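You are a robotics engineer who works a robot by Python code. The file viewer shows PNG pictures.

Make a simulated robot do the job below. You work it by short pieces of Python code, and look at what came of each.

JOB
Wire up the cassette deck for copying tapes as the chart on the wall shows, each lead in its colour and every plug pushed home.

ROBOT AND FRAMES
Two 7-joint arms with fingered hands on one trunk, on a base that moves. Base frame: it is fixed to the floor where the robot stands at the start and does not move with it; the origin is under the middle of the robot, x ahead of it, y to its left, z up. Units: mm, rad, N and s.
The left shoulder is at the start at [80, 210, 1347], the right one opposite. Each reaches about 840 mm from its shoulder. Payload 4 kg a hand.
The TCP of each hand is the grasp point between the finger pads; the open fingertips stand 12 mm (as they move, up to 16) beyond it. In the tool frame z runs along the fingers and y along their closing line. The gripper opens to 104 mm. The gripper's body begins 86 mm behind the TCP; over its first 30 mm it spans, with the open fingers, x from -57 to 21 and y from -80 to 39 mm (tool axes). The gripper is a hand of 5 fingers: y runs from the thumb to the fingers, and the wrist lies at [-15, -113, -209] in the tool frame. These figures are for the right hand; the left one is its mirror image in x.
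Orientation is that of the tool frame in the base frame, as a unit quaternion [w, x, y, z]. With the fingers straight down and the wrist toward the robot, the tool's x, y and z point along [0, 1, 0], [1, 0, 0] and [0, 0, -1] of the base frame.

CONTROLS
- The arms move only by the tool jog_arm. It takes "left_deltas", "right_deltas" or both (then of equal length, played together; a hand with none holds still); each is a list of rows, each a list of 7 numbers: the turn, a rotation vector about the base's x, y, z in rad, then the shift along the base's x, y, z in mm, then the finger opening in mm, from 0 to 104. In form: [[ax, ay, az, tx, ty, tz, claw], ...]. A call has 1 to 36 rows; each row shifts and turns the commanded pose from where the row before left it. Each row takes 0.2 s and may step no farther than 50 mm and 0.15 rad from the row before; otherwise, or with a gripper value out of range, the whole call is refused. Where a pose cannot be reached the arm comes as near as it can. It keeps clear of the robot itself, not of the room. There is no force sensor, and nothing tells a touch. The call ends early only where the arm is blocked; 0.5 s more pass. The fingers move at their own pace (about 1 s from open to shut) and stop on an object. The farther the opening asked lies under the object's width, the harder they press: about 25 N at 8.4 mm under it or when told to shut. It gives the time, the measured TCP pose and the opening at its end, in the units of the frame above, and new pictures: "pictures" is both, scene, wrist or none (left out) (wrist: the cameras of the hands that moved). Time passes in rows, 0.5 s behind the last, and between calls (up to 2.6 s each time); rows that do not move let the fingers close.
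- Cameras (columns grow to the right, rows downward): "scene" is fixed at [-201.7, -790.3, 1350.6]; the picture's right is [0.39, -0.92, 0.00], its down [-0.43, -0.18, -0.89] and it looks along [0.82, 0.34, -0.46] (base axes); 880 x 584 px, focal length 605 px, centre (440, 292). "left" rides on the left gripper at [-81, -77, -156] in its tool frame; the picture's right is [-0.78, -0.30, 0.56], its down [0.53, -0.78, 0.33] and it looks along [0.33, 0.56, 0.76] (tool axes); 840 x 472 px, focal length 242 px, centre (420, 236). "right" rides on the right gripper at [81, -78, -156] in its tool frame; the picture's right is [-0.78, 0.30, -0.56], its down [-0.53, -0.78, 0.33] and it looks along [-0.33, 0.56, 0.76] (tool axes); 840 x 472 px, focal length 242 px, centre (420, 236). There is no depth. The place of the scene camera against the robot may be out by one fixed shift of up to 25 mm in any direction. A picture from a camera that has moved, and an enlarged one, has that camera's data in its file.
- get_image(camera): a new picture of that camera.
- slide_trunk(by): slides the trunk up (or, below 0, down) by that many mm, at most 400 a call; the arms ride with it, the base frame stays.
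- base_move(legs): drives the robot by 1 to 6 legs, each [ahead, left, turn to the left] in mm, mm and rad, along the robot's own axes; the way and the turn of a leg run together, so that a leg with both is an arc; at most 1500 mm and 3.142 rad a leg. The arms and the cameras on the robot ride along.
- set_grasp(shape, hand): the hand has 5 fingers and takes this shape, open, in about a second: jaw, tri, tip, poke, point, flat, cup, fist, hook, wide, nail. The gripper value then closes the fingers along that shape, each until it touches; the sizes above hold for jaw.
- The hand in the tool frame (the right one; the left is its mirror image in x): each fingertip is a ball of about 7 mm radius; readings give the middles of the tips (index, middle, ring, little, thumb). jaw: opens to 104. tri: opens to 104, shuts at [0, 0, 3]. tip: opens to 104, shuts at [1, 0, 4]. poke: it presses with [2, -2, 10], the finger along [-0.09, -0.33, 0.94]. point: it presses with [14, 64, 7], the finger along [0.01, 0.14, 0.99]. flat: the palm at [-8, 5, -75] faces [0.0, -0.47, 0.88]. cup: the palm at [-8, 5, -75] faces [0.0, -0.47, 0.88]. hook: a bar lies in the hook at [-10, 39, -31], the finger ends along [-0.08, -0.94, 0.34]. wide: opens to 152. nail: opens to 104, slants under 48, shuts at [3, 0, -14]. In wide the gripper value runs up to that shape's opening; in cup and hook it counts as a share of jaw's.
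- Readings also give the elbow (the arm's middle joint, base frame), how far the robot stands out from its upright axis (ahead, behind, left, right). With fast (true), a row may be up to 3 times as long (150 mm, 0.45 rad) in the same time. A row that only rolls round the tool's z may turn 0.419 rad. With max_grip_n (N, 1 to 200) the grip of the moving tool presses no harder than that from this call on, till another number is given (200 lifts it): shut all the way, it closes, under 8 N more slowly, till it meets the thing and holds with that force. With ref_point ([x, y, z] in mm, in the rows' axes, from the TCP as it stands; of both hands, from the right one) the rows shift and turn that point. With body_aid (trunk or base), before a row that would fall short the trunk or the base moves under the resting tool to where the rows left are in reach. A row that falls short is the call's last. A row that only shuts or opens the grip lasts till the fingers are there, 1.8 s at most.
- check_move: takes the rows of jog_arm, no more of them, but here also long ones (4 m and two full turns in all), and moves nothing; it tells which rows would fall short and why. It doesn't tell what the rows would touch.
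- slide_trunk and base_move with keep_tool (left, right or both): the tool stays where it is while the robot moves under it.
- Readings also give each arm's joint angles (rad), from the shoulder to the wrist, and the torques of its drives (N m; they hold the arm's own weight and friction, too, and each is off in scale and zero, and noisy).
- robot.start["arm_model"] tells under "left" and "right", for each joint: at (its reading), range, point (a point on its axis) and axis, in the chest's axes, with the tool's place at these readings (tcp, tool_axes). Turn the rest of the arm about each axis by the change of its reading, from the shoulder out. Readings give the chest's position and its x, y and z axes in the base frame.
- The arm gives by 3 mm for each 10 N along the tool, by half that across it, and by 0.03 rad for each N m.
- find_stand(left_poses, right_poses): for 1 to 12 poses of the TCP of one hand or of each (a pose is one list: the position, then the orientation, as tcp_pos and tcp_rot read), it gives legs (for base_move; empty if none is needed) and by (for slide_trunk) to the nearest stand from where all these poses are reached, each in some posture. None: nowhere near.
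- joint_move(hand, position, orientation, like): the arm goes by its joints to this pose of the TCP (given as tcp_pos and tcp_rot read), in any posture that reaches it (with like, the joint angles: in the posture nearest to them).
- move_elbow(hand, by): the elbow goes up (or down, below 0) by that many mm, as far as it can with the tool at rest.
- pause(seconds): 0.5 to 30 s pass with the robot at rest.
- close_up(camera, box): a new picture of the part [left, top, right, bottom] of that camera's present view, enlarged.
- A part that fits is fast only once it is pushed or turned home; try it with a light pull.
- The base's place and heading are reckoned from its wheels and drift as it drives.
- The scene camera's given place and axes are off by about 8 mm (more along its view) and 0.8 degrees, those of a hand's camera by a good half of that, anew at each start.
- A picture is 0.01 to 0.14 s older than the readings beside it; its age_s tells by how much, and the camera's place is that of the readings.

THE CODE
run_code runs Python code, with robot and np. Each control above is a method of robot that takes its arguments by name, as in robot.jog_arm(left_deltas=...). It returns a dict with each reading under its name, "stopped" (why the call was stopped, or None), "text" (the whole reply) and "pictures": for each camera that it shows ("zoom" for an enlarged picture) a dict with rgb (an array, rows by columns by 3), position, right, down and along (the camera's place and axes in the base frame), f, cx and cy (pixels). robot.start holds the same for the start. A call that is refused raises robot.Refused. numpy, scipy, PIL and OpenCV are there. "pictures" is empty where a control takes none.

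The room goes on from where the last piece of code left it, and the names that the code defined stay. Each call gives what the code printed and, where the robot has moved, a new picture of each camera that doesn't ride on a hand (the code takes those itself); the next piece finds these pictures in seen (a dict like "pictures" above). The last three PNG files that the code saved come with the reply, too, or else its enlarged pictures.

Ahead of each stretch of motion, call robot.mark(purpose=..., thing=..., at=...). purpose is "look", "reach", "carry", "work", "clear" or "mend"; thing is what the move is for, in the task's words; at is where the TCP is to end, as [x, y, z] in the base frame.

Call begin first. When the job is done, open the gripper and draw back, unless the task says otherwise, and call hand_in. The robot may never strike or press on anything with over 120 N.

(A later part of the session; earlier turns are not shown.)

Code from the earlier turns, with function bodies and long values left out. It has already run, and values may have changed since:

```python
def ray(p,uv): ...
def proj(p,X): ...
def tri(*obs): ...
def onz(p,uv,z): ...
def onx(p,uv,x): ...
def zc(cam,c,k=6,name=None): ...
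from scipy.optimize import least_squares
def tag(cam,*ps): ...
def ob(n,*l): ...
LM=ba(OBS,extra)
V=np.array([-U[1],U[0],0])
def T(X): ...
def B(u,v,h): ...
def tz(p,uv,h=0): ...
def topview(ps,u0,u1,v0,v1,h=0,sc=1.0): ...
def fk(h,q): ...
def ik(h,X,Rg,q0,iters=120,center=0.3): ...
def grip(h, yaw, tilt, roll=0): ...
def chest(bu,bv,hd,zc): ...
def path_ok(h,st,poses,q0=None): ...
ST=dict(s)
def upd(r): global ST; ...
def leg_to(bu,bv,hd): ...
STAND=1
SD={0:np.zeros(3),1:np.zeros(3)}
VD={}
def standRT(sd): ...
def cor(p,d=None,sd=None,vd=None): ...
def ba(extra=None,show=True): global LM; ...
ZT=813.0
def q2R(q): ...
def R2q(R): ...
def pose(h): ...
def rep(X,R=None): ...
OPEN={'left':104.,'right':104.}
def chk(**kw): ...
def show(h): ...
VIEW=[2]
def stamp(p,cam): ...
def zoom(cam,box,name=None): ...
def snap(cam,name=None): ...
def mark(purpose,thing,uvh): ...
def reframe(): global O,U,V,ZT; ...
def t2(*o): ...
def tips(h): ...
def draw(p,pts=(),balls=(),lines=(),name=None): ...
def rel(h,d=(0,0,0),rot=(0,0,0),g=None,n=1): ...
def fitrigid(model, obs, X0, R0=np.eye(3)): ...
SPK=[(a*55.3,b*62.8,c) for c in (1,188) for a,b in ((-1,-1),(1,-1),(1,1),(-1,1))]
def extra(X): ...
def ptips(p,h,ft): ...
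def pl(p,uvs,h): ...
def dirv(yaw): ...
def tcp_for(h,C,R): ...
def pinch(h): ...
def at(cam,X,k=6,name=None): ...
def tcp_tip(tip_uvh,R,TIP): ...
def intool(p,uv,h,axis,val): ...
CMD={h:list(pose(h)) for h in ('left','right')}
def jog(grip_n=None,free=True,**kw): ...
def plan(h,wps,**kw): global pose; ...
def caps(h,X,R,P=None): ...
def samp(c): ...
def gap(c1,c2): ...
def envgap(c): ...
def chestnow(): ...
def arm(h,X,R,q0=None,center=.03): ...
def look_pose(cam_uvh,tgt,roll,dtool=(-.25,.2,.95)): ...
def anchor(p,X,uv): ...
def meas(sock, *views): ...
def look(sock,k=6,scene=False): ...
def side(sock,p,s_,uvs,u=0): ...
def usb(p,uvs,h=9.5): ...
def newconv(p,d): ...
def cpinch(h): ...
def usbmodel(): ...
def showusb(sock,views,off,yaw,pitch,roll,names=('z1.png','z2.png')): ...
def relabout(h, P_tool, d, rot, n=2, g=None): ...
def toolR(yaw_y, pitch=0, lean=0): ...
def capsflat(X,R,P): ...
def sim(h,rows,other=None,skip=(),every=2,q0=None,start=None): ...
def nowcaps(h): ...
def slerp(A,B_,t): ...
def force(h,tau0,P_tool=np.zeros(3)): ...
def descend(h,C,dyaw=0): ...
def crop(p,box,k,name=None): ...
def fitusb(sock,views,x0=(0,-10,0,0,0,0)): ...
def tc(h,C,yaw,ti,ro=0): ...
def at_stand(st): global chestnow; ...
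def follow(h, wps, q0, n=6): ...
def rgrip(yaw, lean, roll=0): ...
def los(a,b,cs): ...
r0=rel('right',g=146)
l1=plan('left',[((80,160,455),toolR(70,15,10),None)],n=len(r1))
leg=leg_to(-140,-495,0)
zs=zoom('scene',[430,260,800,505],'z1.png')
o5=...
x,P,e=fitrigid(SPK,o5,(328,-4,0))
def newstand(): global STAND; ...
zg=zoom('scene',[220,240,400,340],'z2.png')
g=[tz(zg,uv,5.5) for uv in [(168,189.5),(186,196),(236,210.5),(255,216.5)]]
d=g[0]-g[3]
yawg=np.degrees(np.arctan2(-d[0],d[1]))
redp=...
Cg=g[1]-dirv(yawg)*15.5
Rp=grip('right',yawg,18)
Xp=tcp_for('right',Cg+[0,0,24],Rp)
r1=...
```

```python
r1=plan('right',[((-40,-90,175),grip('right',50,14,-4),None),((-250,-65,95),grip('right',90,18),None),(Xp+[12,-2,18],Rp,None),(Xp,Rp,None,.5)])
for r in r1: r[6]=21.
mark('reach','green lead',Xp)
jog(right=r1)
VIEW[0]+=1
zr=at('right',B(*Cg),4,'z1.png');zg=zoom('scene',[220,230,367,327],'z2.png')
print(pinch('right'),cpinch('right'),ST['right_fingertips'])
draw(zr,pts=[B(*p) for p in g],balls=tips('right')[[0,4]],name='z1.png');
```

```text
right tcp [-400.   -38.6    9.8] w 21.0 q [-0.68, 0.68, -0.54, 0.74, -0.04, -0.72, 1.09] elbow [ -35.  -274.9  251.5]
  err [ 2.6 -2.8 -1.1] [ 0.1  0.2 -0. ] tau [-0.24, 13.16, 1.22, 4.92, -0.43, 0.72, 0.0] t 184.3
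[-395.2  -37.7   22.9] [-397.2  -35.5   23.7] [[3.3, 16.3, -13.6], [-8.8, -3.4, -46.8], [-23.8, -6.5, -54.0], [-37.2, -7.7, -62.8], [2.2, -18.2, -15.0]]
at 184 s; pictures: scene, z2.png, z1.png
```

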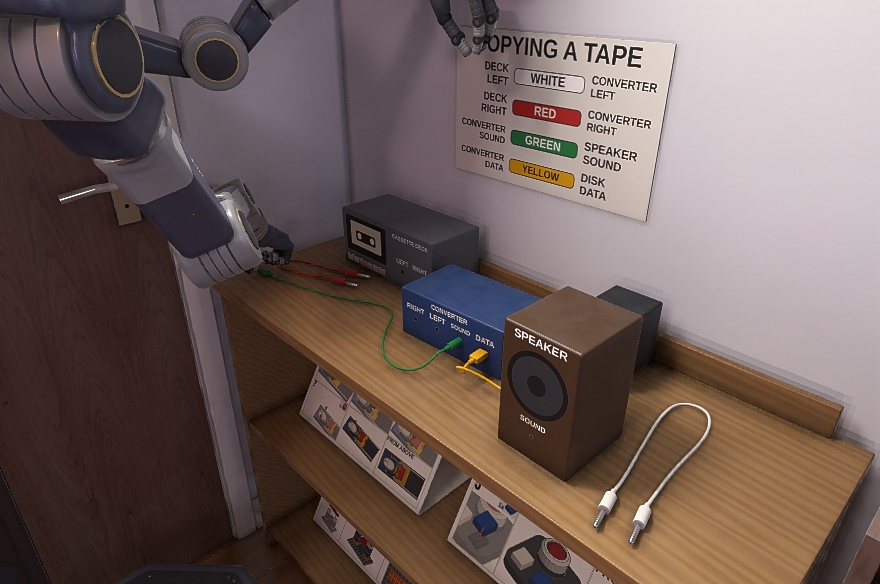

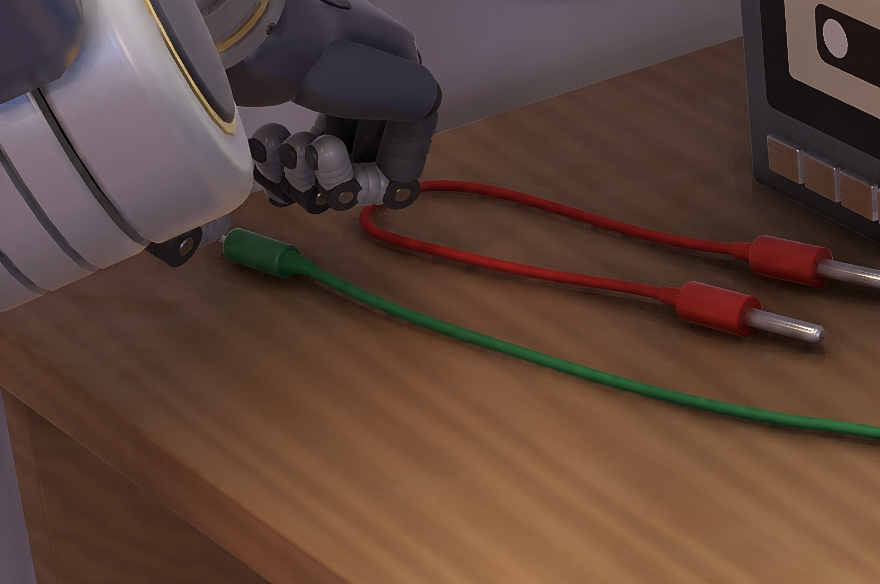

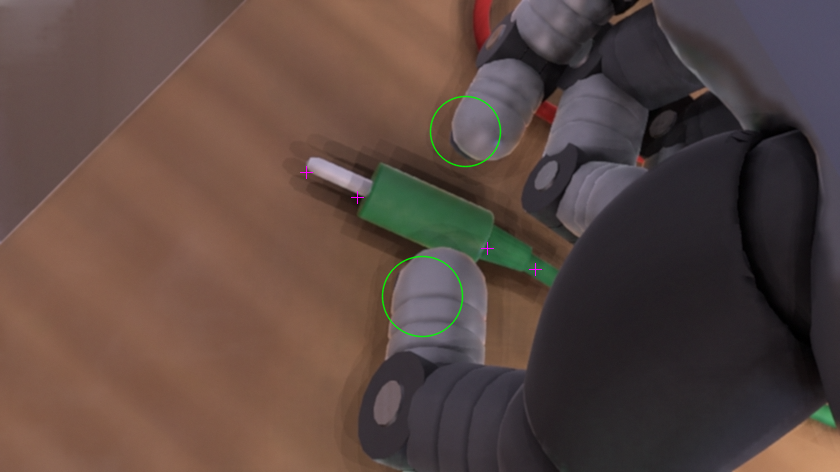

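```python
g2=[tz(zr,uv,2.5) for uv in [(308,163),(369,191),(484,238),(535,262)]];print(np.array(g2))
d=g2[0]-g2[3];y2=np.degrees(np.arctan2(-d[0],d[1]));print(y2,np.linalg.norm(d))
Cg=g2[1]-dirv(y2)*15;Cg[2]=0;print(Cg)
e_=pinch('right')-cpinch('right');print(e_)
tau0=np.array(ST['right_joint torques'])
jog(right=descend('right',Cg-[e_[0]*.5,e_[1]*.5,0],y2-yawg),free=False)
VIEW[0]+=1
print(pinch('right'),force('right',tau0))
zr=at('right',B(*Cg),5,'z1.png');zg=zoom('scene',[220,230,367,327],'z2.png')
```

```text
[[-425.3  -38.     2.5]
 [-411.8  -34.8    2.5]
 [-386.8  -27.6    2.5]
 [-375.2  -24.9    2.5]]
104.61348917762588 51.72618933694248
[-397.3  -31.     0. ]
[ 2.  -2.2 -0.8]
right tcp [-400.5  -29.9  -10.9] w 21.0 q [-0.71, 0.72, -0.53, 0.6, -0.05, -0.62, 1.12] elbow [ -47.8 -271.7  258.5]
  err [2.6 0.9 2.2] [-0.   0.3  0.2] tau [-0.06, 11.86, 0.97, 2.92, -0.31, 0.28, -0.1] t 185.5
[-395.7  -29.     2.2] [-1.1  1.6 -4.8]
at 185 s; pictures: scene, z1.png, z2.png
```

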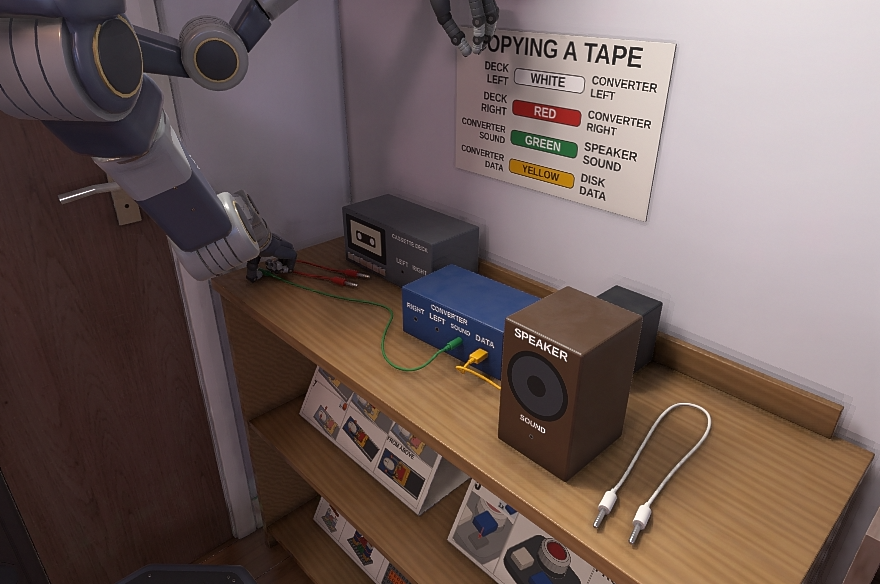

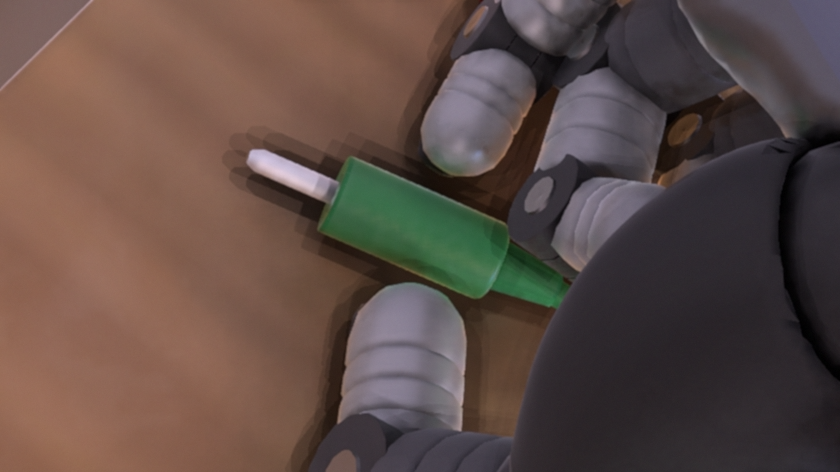

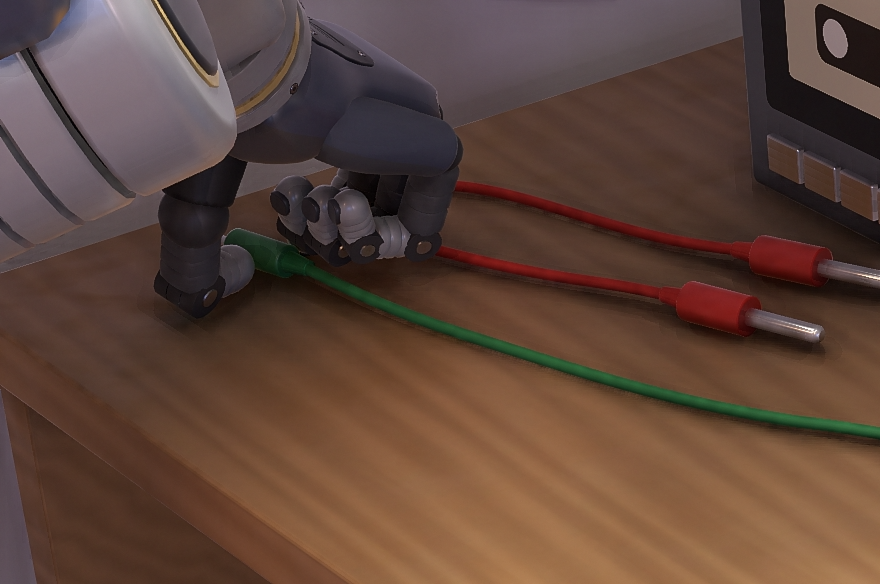

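```python
jog(right=rel('right',g=0),grip_n=6,free=False)
print(ST['right_fingertips'])
mark('carry','green lead',(329,-100,23))
jog(right=rel('right',[0,0,32],n=4))
VIEW[0]+=1
print(pinch('right'),ST['right_fingertips'])
zr=at('right',B(*pinch('right')),5,'z1.png');zg=zoom('scene',[220,220,367,317],'z2.png')
```

```text
right tcp [-401.5  -29.1  -11.4] w 10.7 q [-0.71, 0.72, -0.53, 0.59, -0.05, -0.62, 1.12] elbow [ -48.  -269.1  256.4]
  err [1.6 1.8 1.7] [0.1 0.4 0.2] tau [-0.56, 11.15, 0.61, 2.48, -0.35, 0.09, -0.05] t 186.2
[[3.6, 11.2, -12.4], [-8.8, -3.4, -46.8], [-23.8, -6.5, -54.0], [-37.2, -7.7, -62.8], [1.7, -14.2, -15.3]]
right tcp [-400.9  -30.1   16.7] w 7.6 q [-0.68, 0.7, -0.52, 0.74, -0.04, -0.74, 1.08] elbow [ -38.7 -272.3  255.9]
  err [ 2.1  0.7 -2.2] [0.  0.2 0.2] tau [-0.78, 14.39, 1.27, 5.32, -0.34, 0.6, 0.0] t 187.4
[-396.2  -29.2   29.8] [[2.5, 9.4, -14.3], [-9.1, -4.0, -54.3], [-24.9, -6.6, -61.2], [-35.8, -6.9, -67.6], [3.1, -12.7, -16.4]]
at 187 s; pictures: scene, z1.png, z2.png
```

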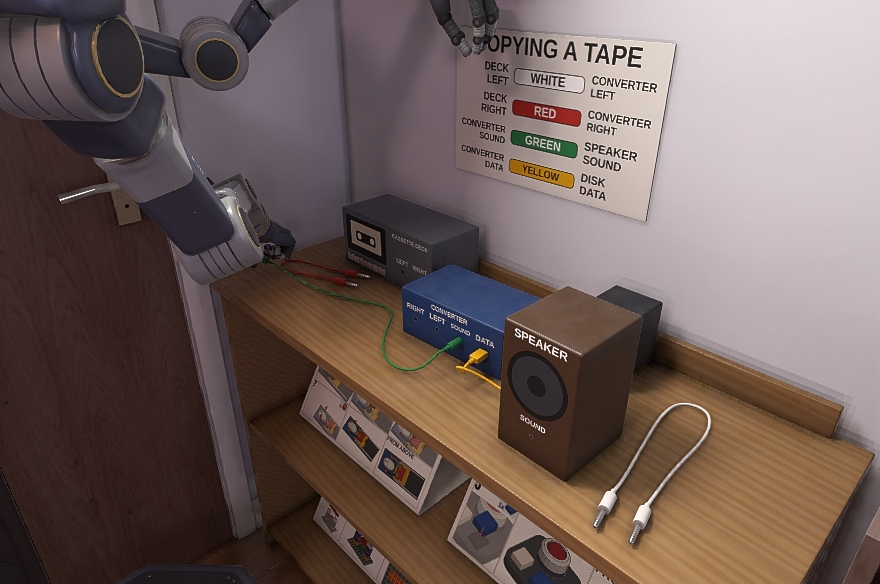

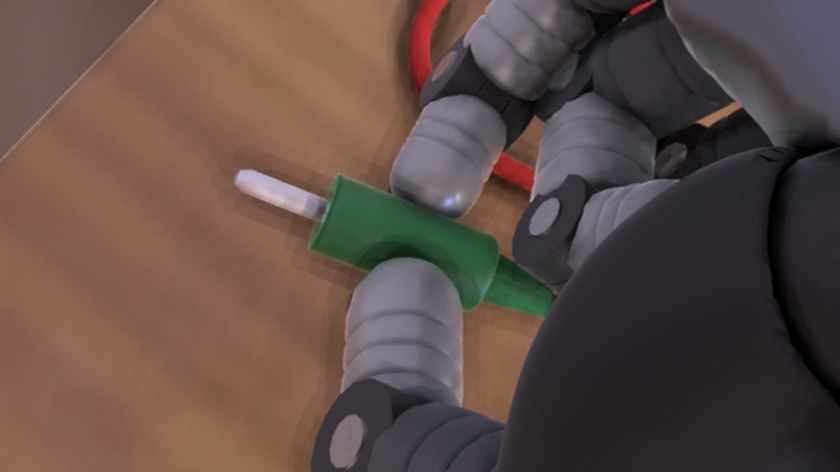

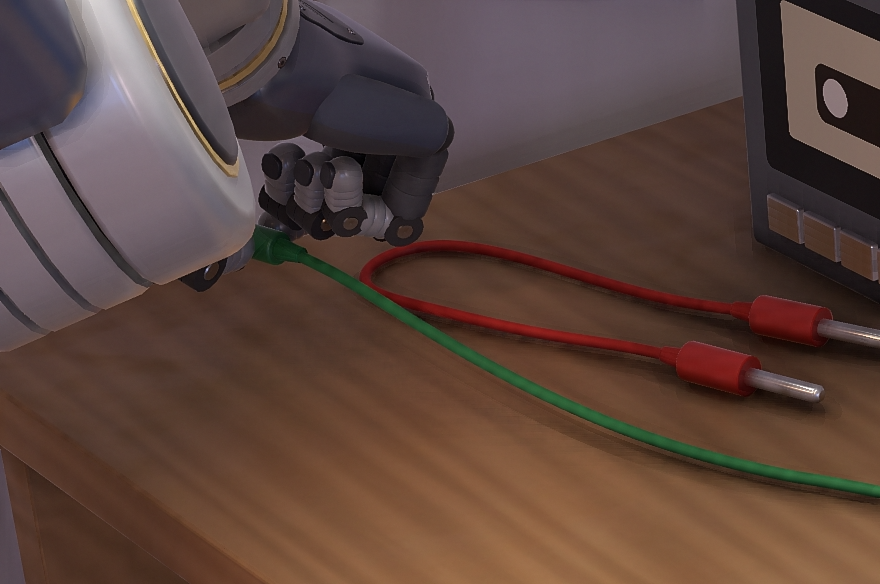

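```python
Ri=grip('right',0,18,-5)
r1=plan('right',[((-360,-40,70),None,None,.7),((-200,-65,130),grip('right',72,18,-3),None),((-50,-90,110),grip('right',32,18,-5),None),((60,-112,62),grip('right',3,18,-5),None)],v=42,w=.12)
sim('right',r1,[nowcaps('left')]);chk(right=r1);print(len(r1))
```

```text
gaps {'table': 5} other 45 margin 0.27 q [-0.24, -0.07, -0.29, 1.74, -0.81, -1.73, 2.03] elbow [  84.5 -453.   194.5]
every row is in reach
right fingertips at the last pose, as now bent (base frame): [[438.0, -416.0, 881.0], [422.0, -392.0, 914.0], [406.0, -384.0, 915.0], [395.0, -378.0, 918.0], [446.0, -394.0, 881.0]]
19
at 187 s; pictures: scene
```

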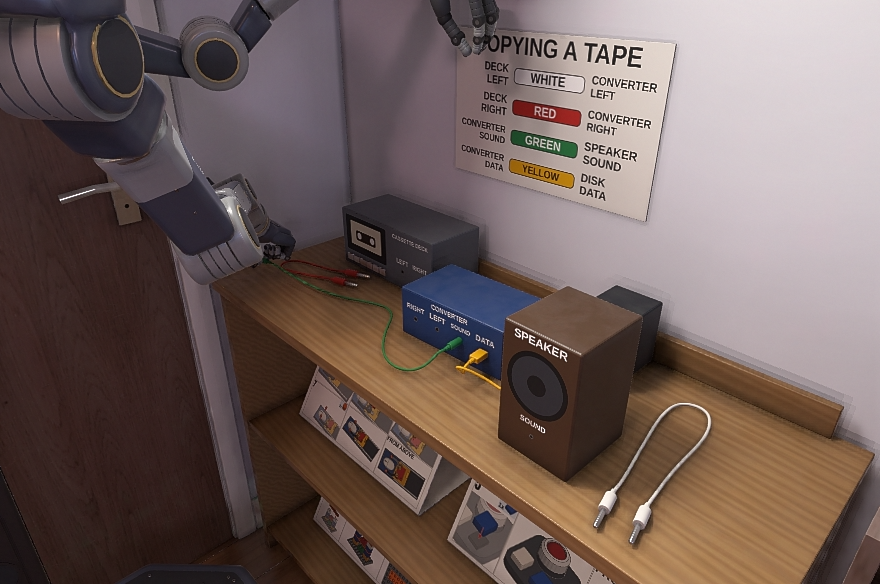

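```python
r1=plan('right',[((-360,-40,70),None,None,.7),((-200,-65,130),grip('right',72,18,-3),None),((-50,-92,110),grip('right',32,18,-5),None),((60,-120,60),grip('right',3,18,-5),None)],v=42,w=.12)
jog(right=r1)
VIEW[0]+=1
print(pinch('right'),ST['right_fingertips'])
zr=at('right',B(*pinch('right')),5,'z1.png');zg=at('scene',B(*pinch('right')),4,'z2.png');l=snap('left','l.png')
```

```text
right tcp [  61.4 -121.8   57.5] w 5.5 q [-0.25, -0.11, -0.3, 1.76, -0.83, -1.73, 2.06] elbow [  88.4 -464.5  198.7]
  err [ 1.4 -1.8 -2.5] [ 0.2  0.  -0.1] tau [-0.46, 4.12, -0.07, 4.54, -1.03, -0.2, -0.03] t 192.1
[  60.2 -126.7   70.5] [[3.0, 9.0, -12.8], [-8.2, -3.9, -52.3], [-24.9, -6.6, -61.2], [-36.9, -7.0, -67.0], [2.8, -12.6, -15.3]]
at 192 s; pictures: scene, z1.png, z2.png, l.png
```

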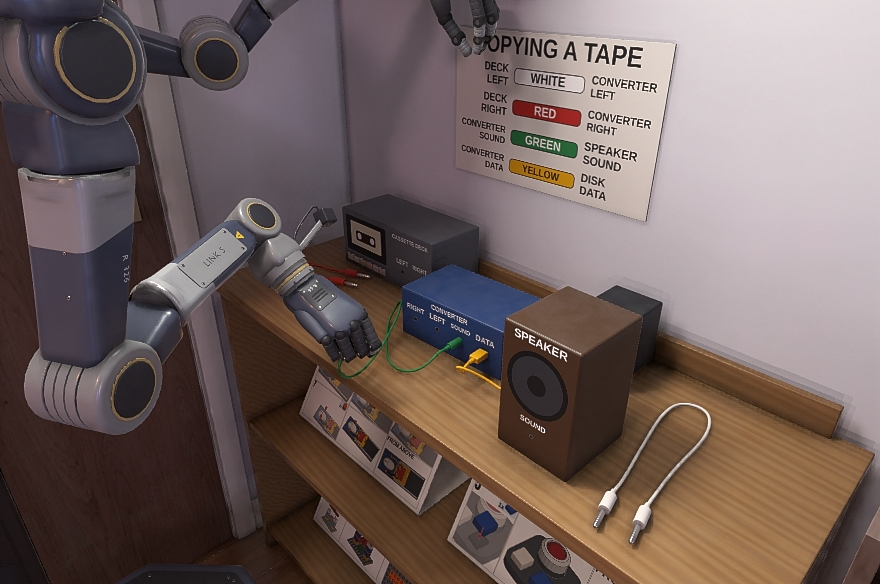

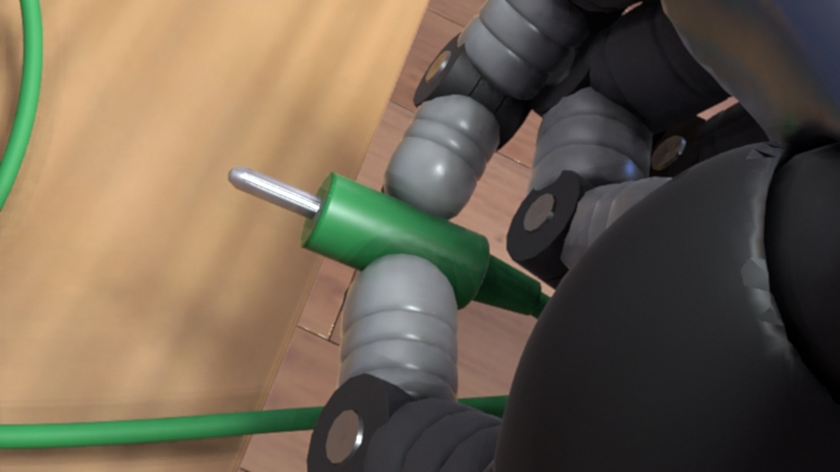

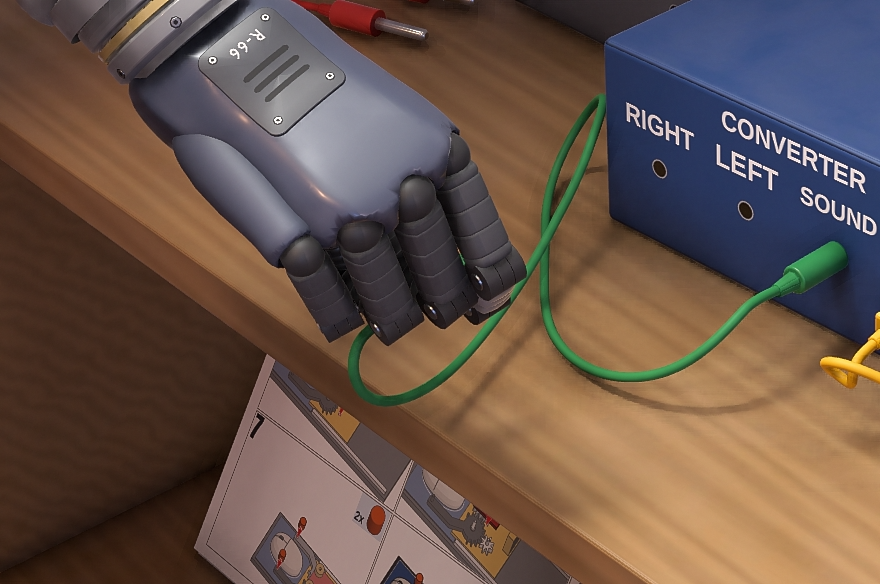

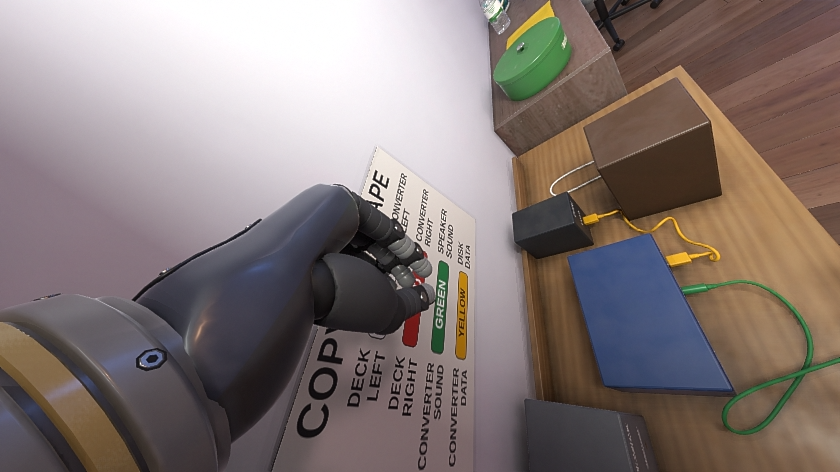

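```python
upd(robot.base_move(legs=[[0,-262,0]]));newstand()
print(T(chestnow()[0]),ST['robot x, y, heading']);show('right');show('left')
zr=at('right',B(*pinch('right'))+25*V,3,'z1.png');zg=at('scene',B(*pinch('right'))+20*V,4,'z2.png');l=snap('left','l.png')
```

```text
[ 128.8 -493.9  492. ] [61.5, -317.7, -0.395]
right tcp [ 326.4 -121.    58.1] w 5.5 q [-0.25, -0.1, -0.3, 1.76, -0.83, -1.73, 2.06] elbow [ 353.9 -460.1  194.9]
left tcp [265.1 159.4 456.5] w 2.7 q [-0.35, 1.5, -0.14, 0.66, 0.65, -1.35, -0.72] elbow [   5.7 -137.4  451.2]
at 195 s; pictures: scene, z1.png, z2.png, l.png
```

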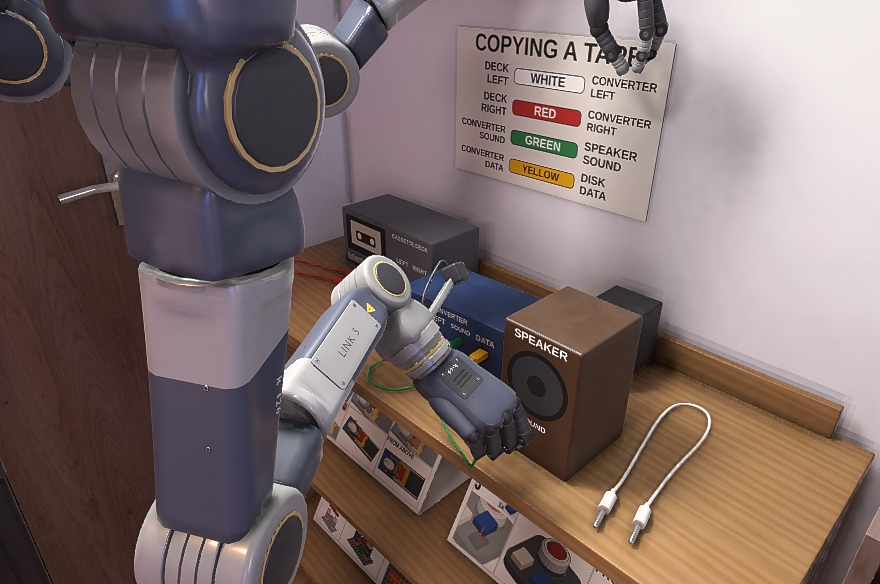

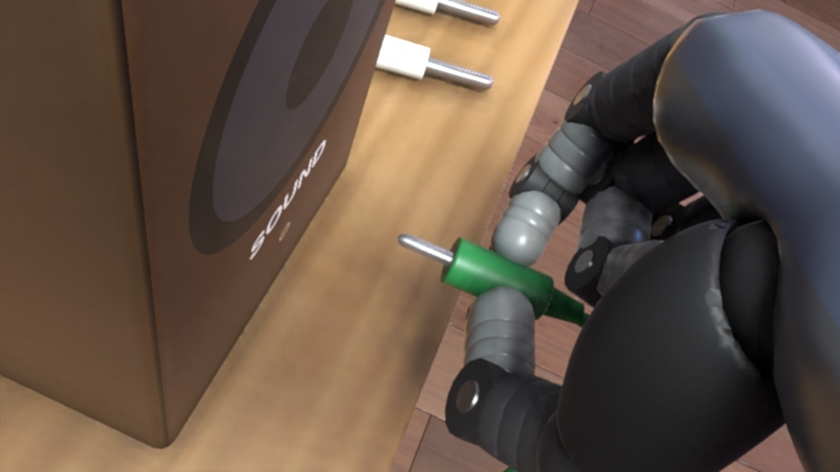

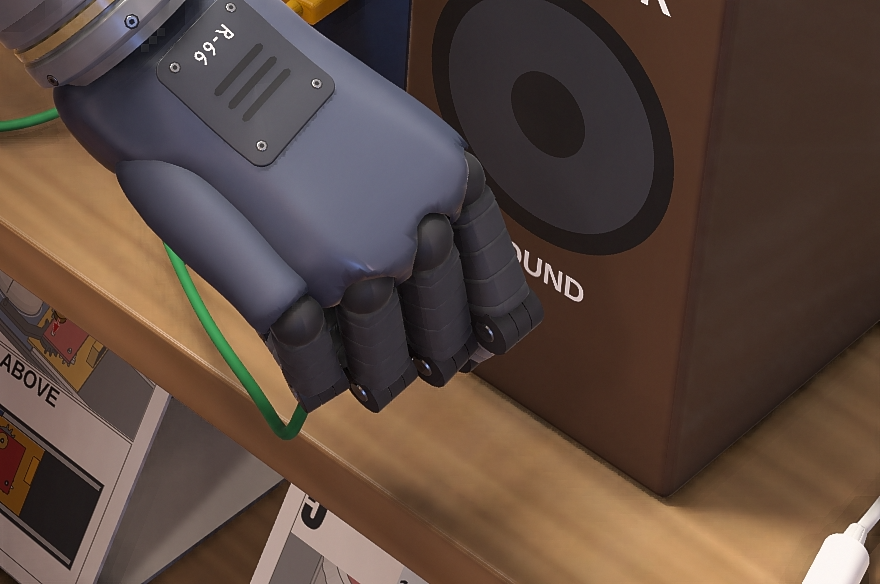

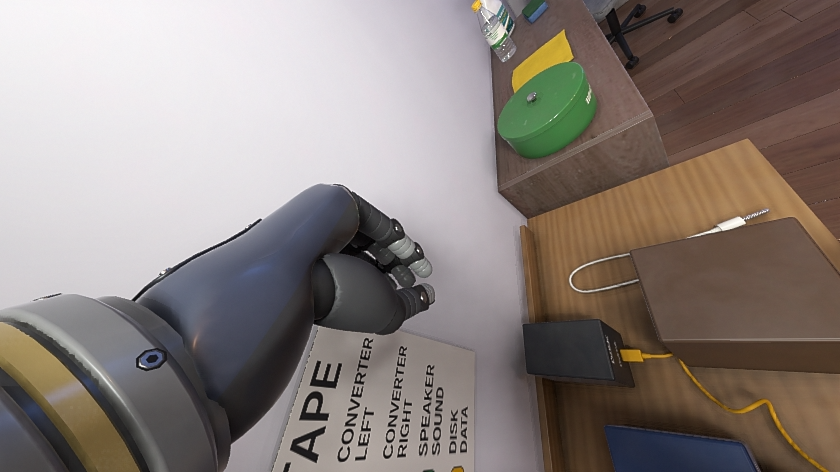

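```python
zw=zoom('scene',[560,440,707,562],'z1.png')
zl=zoom('left',[500,180,840,400],'z2.png')
zr2=zoom('right',[0,0,840,472],'r.png')
```

```text
at 195 s; pictures: z1.png, z2.png, r.png
```

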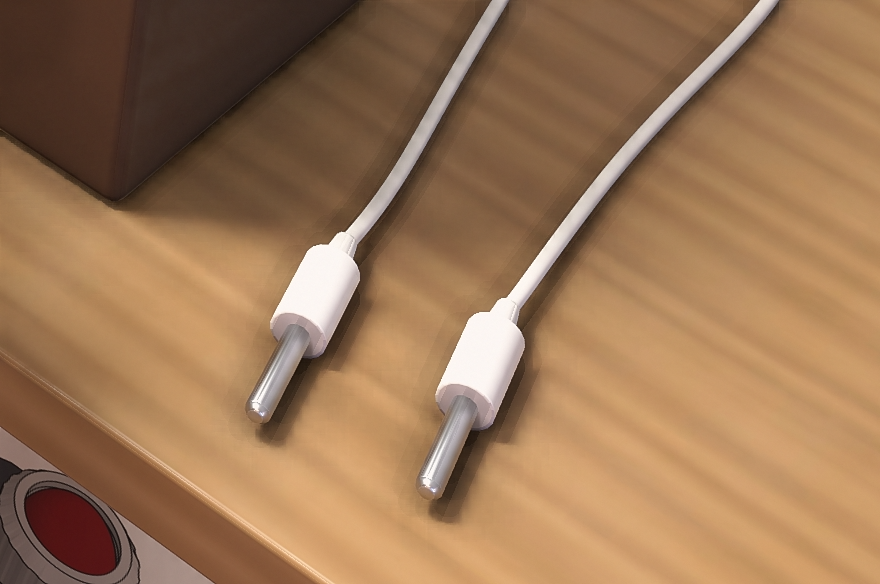

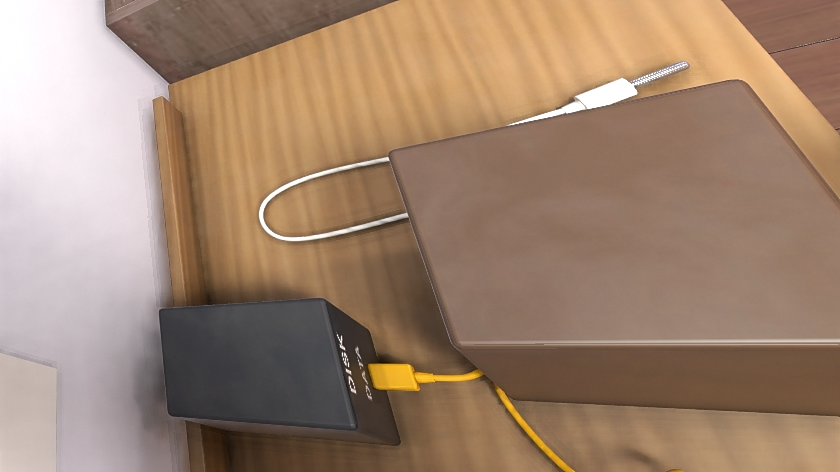

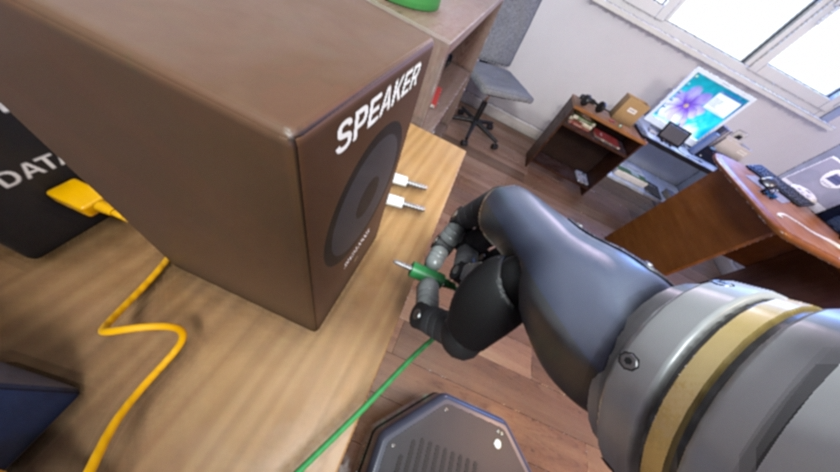

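```python
def fitstand(pts,known=(),sig=(6,6,.012),apply=True):
    # pts: {name:[(pic,uv),...]}; known: [(X,pic,uv)]
    names=list(pts);X0=np.array([tri(*[(cor(p),uv) for p,uv in pts[n]])[0] for n in names]).reshape(-1,3);s0=SD[STAND].copy()
    def one(p,uv,X,sd):
        q=cor(p,sd=sd if p['stand']==STAND else None);return (proj(q,X)-uv)/q['f']*np.linalg.norm(X-q['position'])
    def res(x,raw=False):
        r=[one(p,uv,x[3+3*i:6+3*i],x[:3]) for i,n in enumerate(names) for p,uv in pts[n]]+[one(p,uv,X,x[:3]) for X,p,uv in known]
        if raw: return np.linalg.norm(r,axis=1)
        return np.concatenate([np.ravel(r),(x[:3]-s0)/sig])
    so=least_squares(res,np.concatenate([s0,X0.ravel()]),x_scale=np.r_[1,1,.003,np.ones(X0.size)],loss='soft_l1')
    print('SD',so.x[:2],np.degrees(so.x[2]),'was',s0[:2],np.degrees(s0[2]),'res',res(so.x,True))
    for i,n in enumerate(names): print(n,T(so.x[3+3*i:6+3*i]))
    if apply:
        old={h:pose(h) for h in ('left','right')};Ro,to=standRT(s0);SD[STAND]=so.x[:3];Rn,tn=standRT(so.x[:3])
        for h in CMD: CMD[h][0]=Rn@Ro.T@(CMD[h][0]-to)+tn;CMD[h][1]=Rn@Ro.T@CMD[h][1]
    return {n:so.x[3+3*i:6+3*i] for i,n in enumerate(names)}
F=fitstand({'sS':[(zs,(241,421)),(zr,(284,231))],'w1':[(zw,(256,416)),(zr,(493,84))],'w2':[(zw,(428,492)),(zr,(500,18)),(zl,(690,65))],
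 'bfl':[(zs,(161,424)),(zr,(165,448))],'tfl':[(zs,(178,139)),(zr2,(296,139))],'tfr':[(zs,(363,231)),(zr2,(434,40)),(zl,(745,78))],'tbr':[(zs,(507,135)),(zl,(388,150))],'tbl':[(zs,(327,62)),(zl,(450,345))]})
show('right')
```

```text
SD [-5.5 -8.9] -0.16692590543076746 was [-1.7 -4.9] -0.5898723033732078 res [0.4 0.4 0.2 0.2 0.5 1.1 0.8 0.8 0.6 1.1 0.8 0.4 0.5 0.2 0.3 0.2 0.5 0.2]
sS [330.5 -66.3  41.6]
w1 [ 451.6 -101.4    8.7]
w2 [490.2 -91.4   8.4]
bfl [275.9 -64.4   3.8]
tfl [274.4 -65.9 188.7]
tfr [385.4 -65.1 187.3]
tbr [386.4  61.6 188.6]
tbl [274.6  63.8 188.5]
right tcp [ 331.8 -120.4   58.1] w 5.5 q [-0.25, -0.1, -0.3, 1.76, -0.83, -1.73, 2.06] elbow [ 353.9 -460.1  194.9]
at 195 s; pictures: none, as the robot has not moved
```

```python
LM['sS']=B(330.3,-66,40.5)
for yv in (-1.5,-.3):
    TIP=intool(zr,(398,238.5),'right',1,yv);BF=intool(zr,(452,260),'right',1,yv);RE=intool(zr,(583,320),'right',1,yv);print(TIP,BF,RE,np.linalg.norm(TIP-BF),np.linalg.norm(TIP-RE),np.degrees(np.arctan2(TIP[2]-RE[2],TIP[0]-RE[0])))
TIP=intool(zr,(398,238.5),'right',1,-1.)
Ri=grip('right',0,18,-5);Xi=tcp_tip((330.3,-66-12,38),Ri,TIP);print(Xi)
RL2=toolR(48,0,-6)
l1=plan('left',[((300,60,340),toolR(58,6,0),None),((329,-12,235),RL2,None),((329,-14,200),RL2,None,.5)])
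r1=plan('right',[(Xi,Ri,None)],n=len(l1))
sim('right',r1);
fr=follow('right',[(T(CMD['right'][0]),CMD['right'][1]),(Xi+[0,22,0],Ri)],ST['right_joint angles'],n=3)
sim('left',l1,[fr[0][2],fr[-1][2]]);chk(right=r1,left=l1);print(len(l1),T(fr[-1][2][4][0]))
```

```text
[ 31.1  -1.5 -13.3] [ 18.6  -1.5 -18.3] [-14.8  -1.5 -27.2] 13.446206064917865 47.92175007516389 16.88033853402346
[ 30.2  -0.3 -11. ] [ 17.5  -0.3 -16. ] [-16.4  -0.3 -25.1] 13.663276037682076 48.69537892879045 16.880338534023434
[ 333.1 -103.4   16.9]
gaps {'table': -9, 'spk': 9} other 1000000000 margin 0.29 q [-0.23, -0.03, -0.29, 1.56, -0.79, -1.67, 2.18] elbow [ 356.7 -440.7  192.8]
gaps {'spk': -13} other 34 margin 0.54 q [-0.54, 0.81, -0.29, 1.2, 0.32, -1.33, 0.02] elbow [  21.4 -242.5  270.2]
every row is in reach
left fingertips at the last pose, as now bent (base frame): [[427.0, -699.0, 1001.0], [443.0, -694.0, 999.0], [459.0, -689.0, 1002.0], [475.0, -685.0, 1012.0], [427.0, -679.0, 1001.0]]
right fingertips at the last pose, as now bent (base frame): [[343.0, -664.0, 836.0], [328.0, -640.0, 869.0], [312.0, -631.0, 871.0], [300.0, -624.0, 873.0], [351.0, -643.0, 836.0]]
10 [240.3 -52.6 182.9]
at 195 s; pictures: scene
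```

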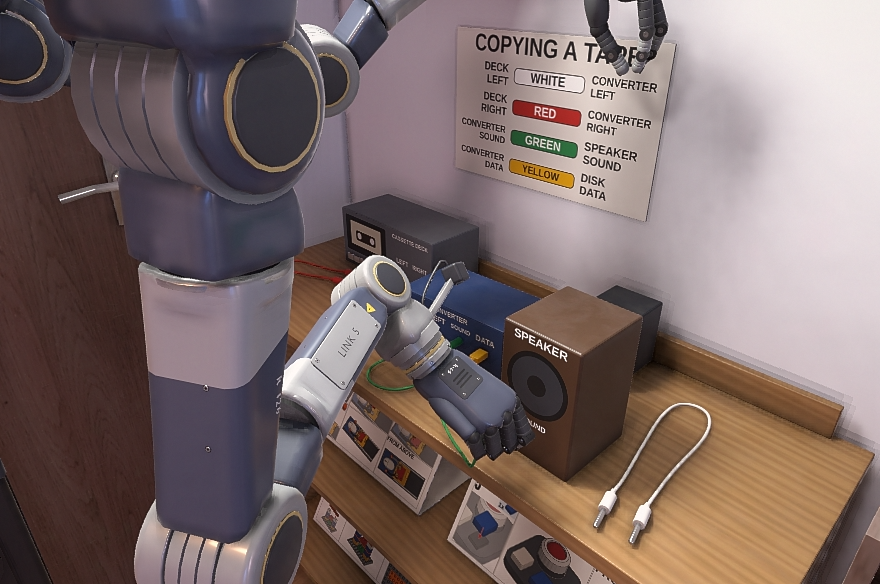

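```python
Xi=np.array([331.5,-105,23.5])
r1=plan('right',[(Xi,Ri,None)],n=len(l1))
mark('carry','green lead',Xi)
jog(right=r1,left=l1)
VIEW[0]+=1
a,b=look('sS',6)
```

```text
right tcp [ 332.1 -105.5   24. ] w 5.5 q [-0.24, -0.04, -0.3, 1.59, -0.79, -1.69, 2.17] elbow [ 348.9 -442.3  192.9]
left tcp [329.4 -13.9 199.7] w 2.7 q [-0.55, 0.8, -0.27, 1.22, 0.31, -1.33, 0.01] elbow [  12.8 -243.6  272.3]
  err [ 0.6 -0.5  0.5] [0.2 0.1 0.3] tau [-0.28, 4.03, 0.17, 4.7, -1.05, -0.22, -0.02] t 197.3
  err [ 0.4  0.1 -0.3] [ 0.3 -0.1 -0.1] tau [0.24, 12.97, 1.69, 5.71, 0.13, 0.71, 0.06] t 197.3
at 197 s; pictures: scene, z1.png, z2.png
```

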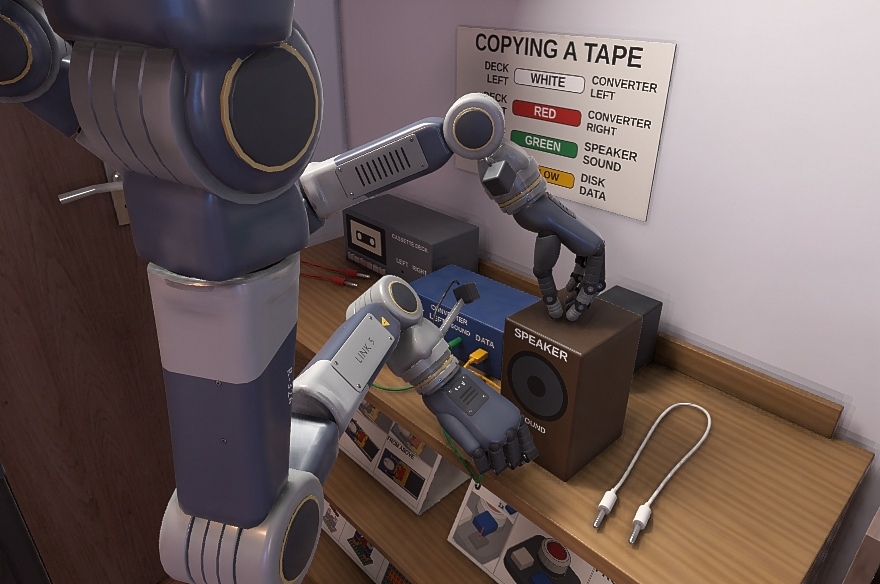

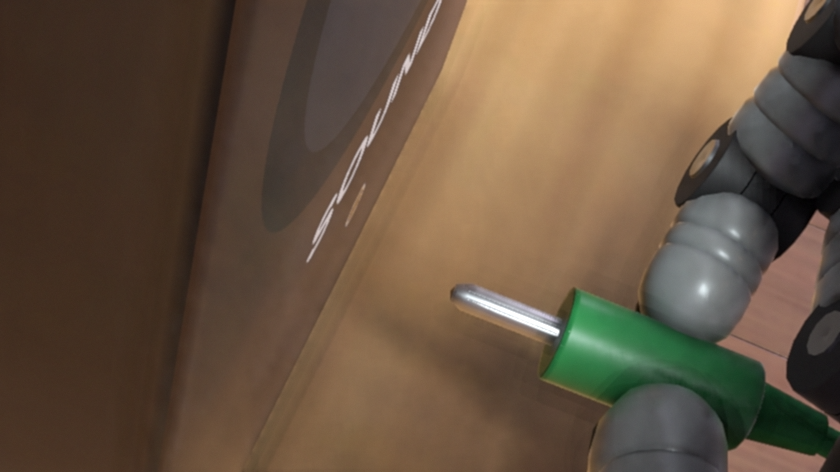

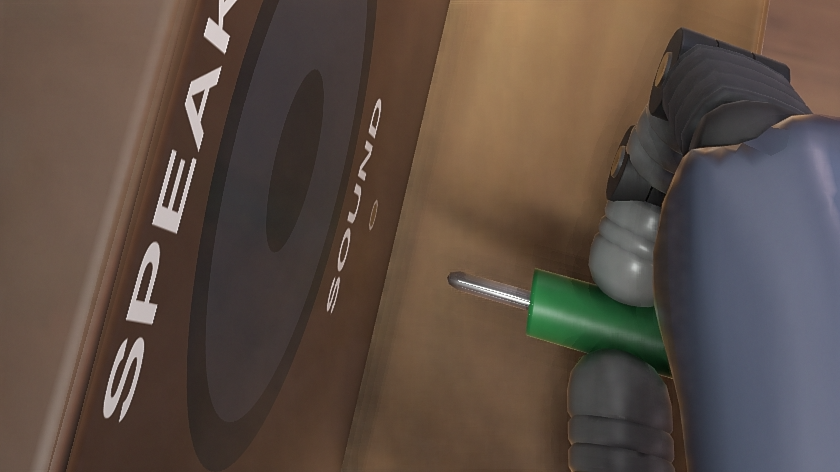

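```python
o=meas('sS',(a,(355.5,205.5),[(450.5,293),(560,334)]),(b,(373.5,215),[(447.5,279),(531.5,302)]))
print(T(cor(a)['position']),T(cor(b)['position']))
X,R=pose('right');print(R.T@(o[0]-X),R.T@(o[1]-X))
print(t2((a,(355.5,205.5)),(b,(373.5,215))))
```

```text
pt 0 [ -6.9 -14.8   1.6] [0.2, 0.2]
pt 1 [ -5.9 -28.7   1.1] [0.2, 0.2]
anchor shifts [0.6, 1.2]
len 14.0 yaw 4.1 pitch 2.0
[235.8 -77.4 191.1] [ 312.5 -113.9  357.3]
[ 29.4  -7.  -10.2] [ 16.   -6.1 -14. ]
(array([331.4, -65.3,  39.3]), [0.1, 0.1])
at 197 s; pictures: none, as the robot has not moved
```

```python
def full(p,uv): f0=242 if p['cam']!='scene' else 605;c0=(420,236) if p['cam']!='scene' else (440,292);k=p['f']/f0;return np.array([(uv[0]-p['cx'])/k+c0[0],(uv[1]-p['cy'])/k+c0[1]])
print(full(zr,(398,238.5)),full(a,(450.5,293)),zr['f'],a['f'])
print(intool(a,(450.5,293),'right',1,-1.5),intool(zr,(398,238.5),'right',1,-1.5))
print(ST['right_fingertips'])
for p in (zr,a,zr2):
    X,R=p['pose']['right'];q=cor(p);print(R.T@(q['position']-X),R.T@q['along']*100,p['stand'],p['view'],VD.get(p['view']))
draw(b,balls=tips('right')[[0,4]],name='z2.png');draw(a,balls=tips('right')[[0,4]],name='z1.png');
```

```text
[393.6 261.5] [393.1 262.4] 726.3 1452.6
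[26.5 -1.5  0.2] [ 31.1  -1.5 -13.3]
[[3.0, 9.0, -12.8], [-8.2, -3.9, -52.3], [-24.9, -6.6, -61.2], [-36.9, -7.0, -67.0], [2.8, -12.6, -15.3]]
[  81.3  -75.8 -157.5] [-32.8  55.7  76.3] 3 right98 None
[  81.6  -81.5 -157.1] [-33.1  55.5  76.3] 3 right100 None
[  81.3  -75.8 -157.5] [-32.8  55.7  76.3] 3 right98 None
at 197 s; pictures: z2.png, z1.png
```

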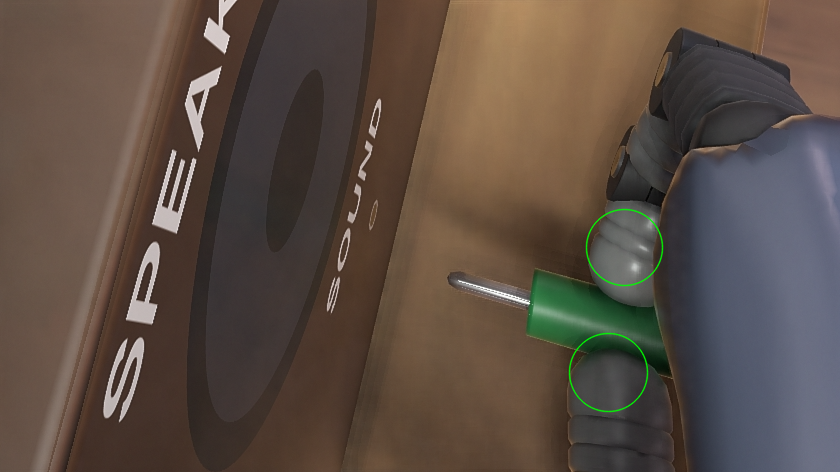

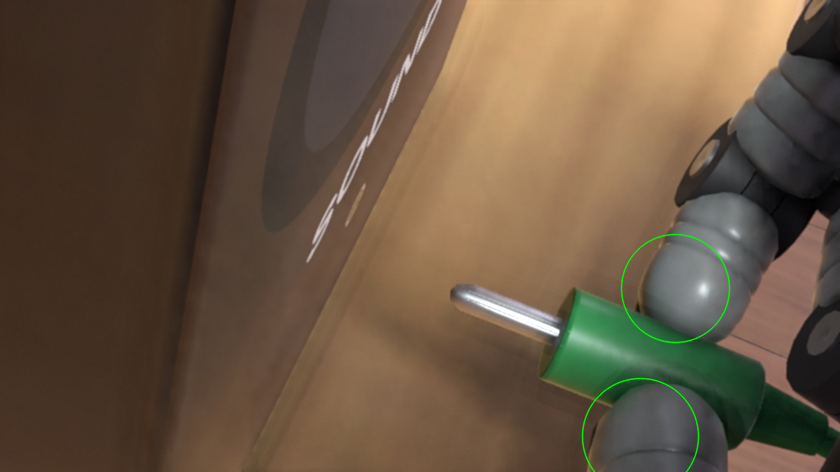

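```python
TIP=R.T@(o[0]-X)
tauL=np.array(ST['left_joint torques']);tau0=np.array(ST['right_joint torques'])
mark('work','green lead',T(CMD['right'][0])+[7,10,-1])
jog(right=relabout('right',TIP,[6.9,10.5,-1.4],(0,0,-3),n=2),left=rel('left',[0,0,-12],n=2),free=False)
VIEW[0]+=1
print('L',force('left',tauL),ST['left_fingertips'])
a,b=look('sS',6)
```

```text
right tcp [337.  -96.   23.2] w 5.5 q [-0.22, 0.01, -0.28, 1.54, -0.77, -1.71, 2.18] elbow [ 344.4 -426.8  191.1]
left tcp [329.1 -13.  197.3] w 4.2 q [-0.55, 0.79, -0.27, 1.21, 0.31, -1.31, 0.01] elbow [  13.4 -243.8  268.3]
  err [ 0.6 -1.3  0.9] [0.  0.1 0. ] tau [-0.02, 4.76, 0.24, 4.75, -1.08, -0.15, -0.01] t 198.9
  err [-0.   1.   9.3] [ 0.8 -0.5 -0.3] tau [0.47, 4.36, -0.09, -0.57, -0.49, -0.93, -0.04] t 198.9
L [  1.1   1.2 -16.7] [[-6.8, 8.9, 3.8], [11.2, 7.4, 3.0], [27.0, 9.7, -0.2], [43.4, 11.5, -12.2], [-0.1, -11.3, 2.8]]
at 199 s; pictures: scene, z1.png, z2.png
```

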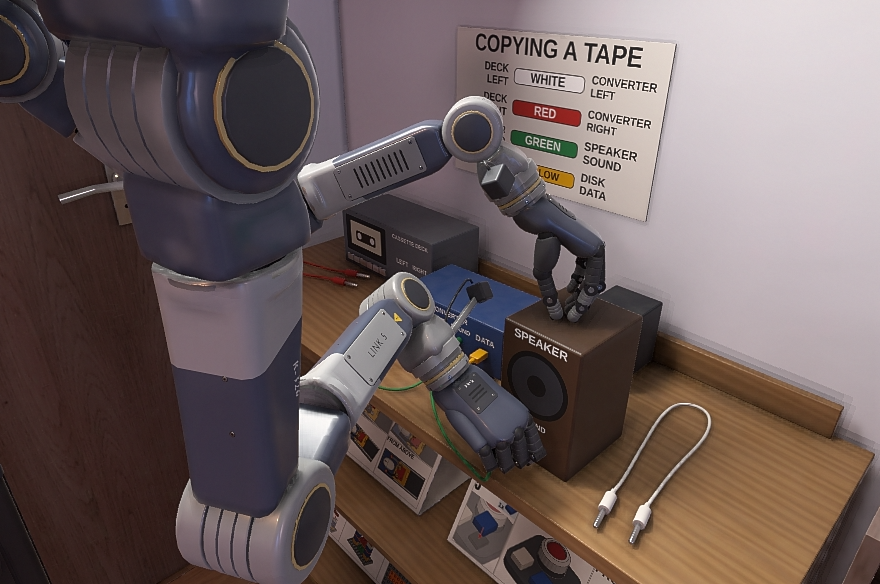

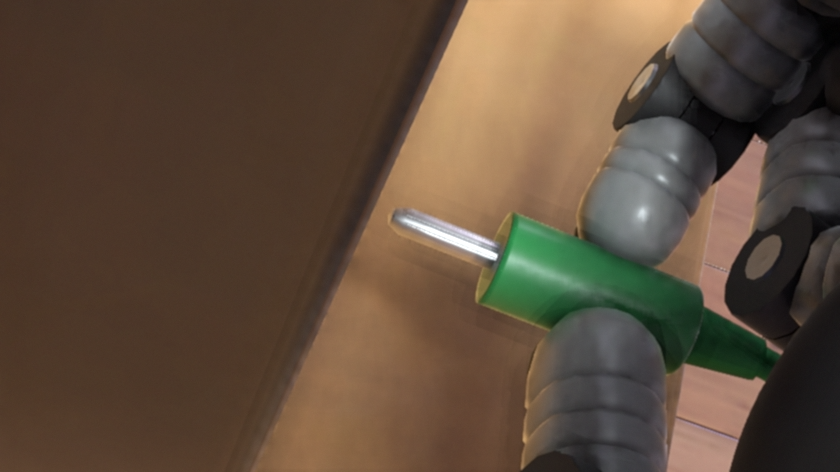

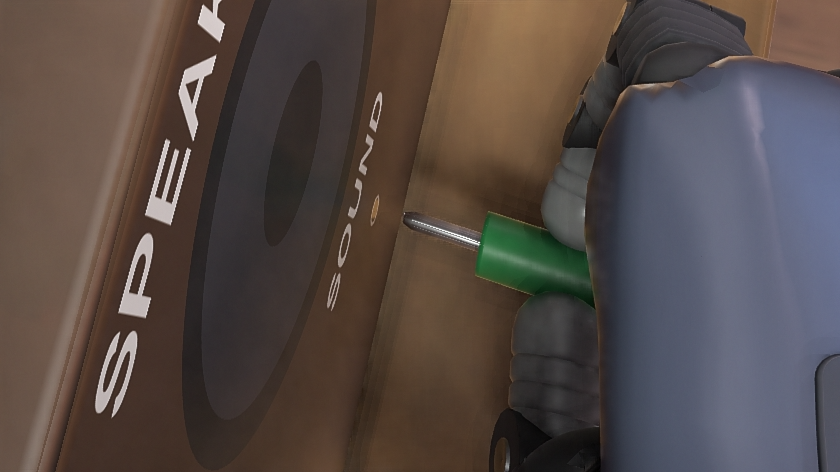

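```python
X,R=pose('right');print('kin',T(X+R@TIP)-T(LM['sS']))
o=meas('sS',(a,None,[(389,217),(498,255)]),(b,(375,210.5),[(403,217.5),(480,242)]))
qb,_=anchor(b,LM['sS'],(375,210.5));print([T(onz(qb,uv,LM['sS'][2]))-T(LM['sS']) for uv in [(403,217.5),(480,242)]])
print(full(a,(389,217)))
```

```text
kin [  7.9  10.3 -33.4]
pt 0 [ 0.6 -4.4  0. ] [0.6, 0.6]
pt 1 [  0.8 -17.9   0.5] [0.5, 0.5]
anchor shifts [None, 1.9]
len 13.6 yaw 0.6 pitch -2.1
[array([ 0.4, -5. ,  0. ]), array([  0.6, -18.3,   0. ])]
[393.2 262.4]
at 199 s; pictures: none, as the robot has not moved
```

```python
TIP=R.T@(o[0]-X)
tau0=np.array(ST['right_joint torques'])
jog(right=rel('right',[-.5,8,0],n=2),free=False)
VIEW[0]+=1
print('R',force('right',tau0),ST['right_fingertips'])
a,b=look('sS',6)
```

```text
right tcp [335.6 -86.7  24.6] w 5.5 q [-0.22, 0.04, -0.28, 1.52, -0.77, -1.71, 2.18] elbow [ 344.1 -417.3  194.9]
  err [-0.3 -0.1  2.3] [0.  0.1 0. ] tau [-0.7, 6.2, -0.03, 4.24, -1.04, -0.17, 0.05] t 199.8
R [-0.8  0.6  0.2] [[3.0, 9.0, -12.8], [-8.2, -3.9, -52.3], [-24.9, -6.6, -61.2], [-36.9, -7.0, -67.0], [1.6, -12.9, -15.9]]
at 200 s; pictures: scene, z1.png, z2.png
```

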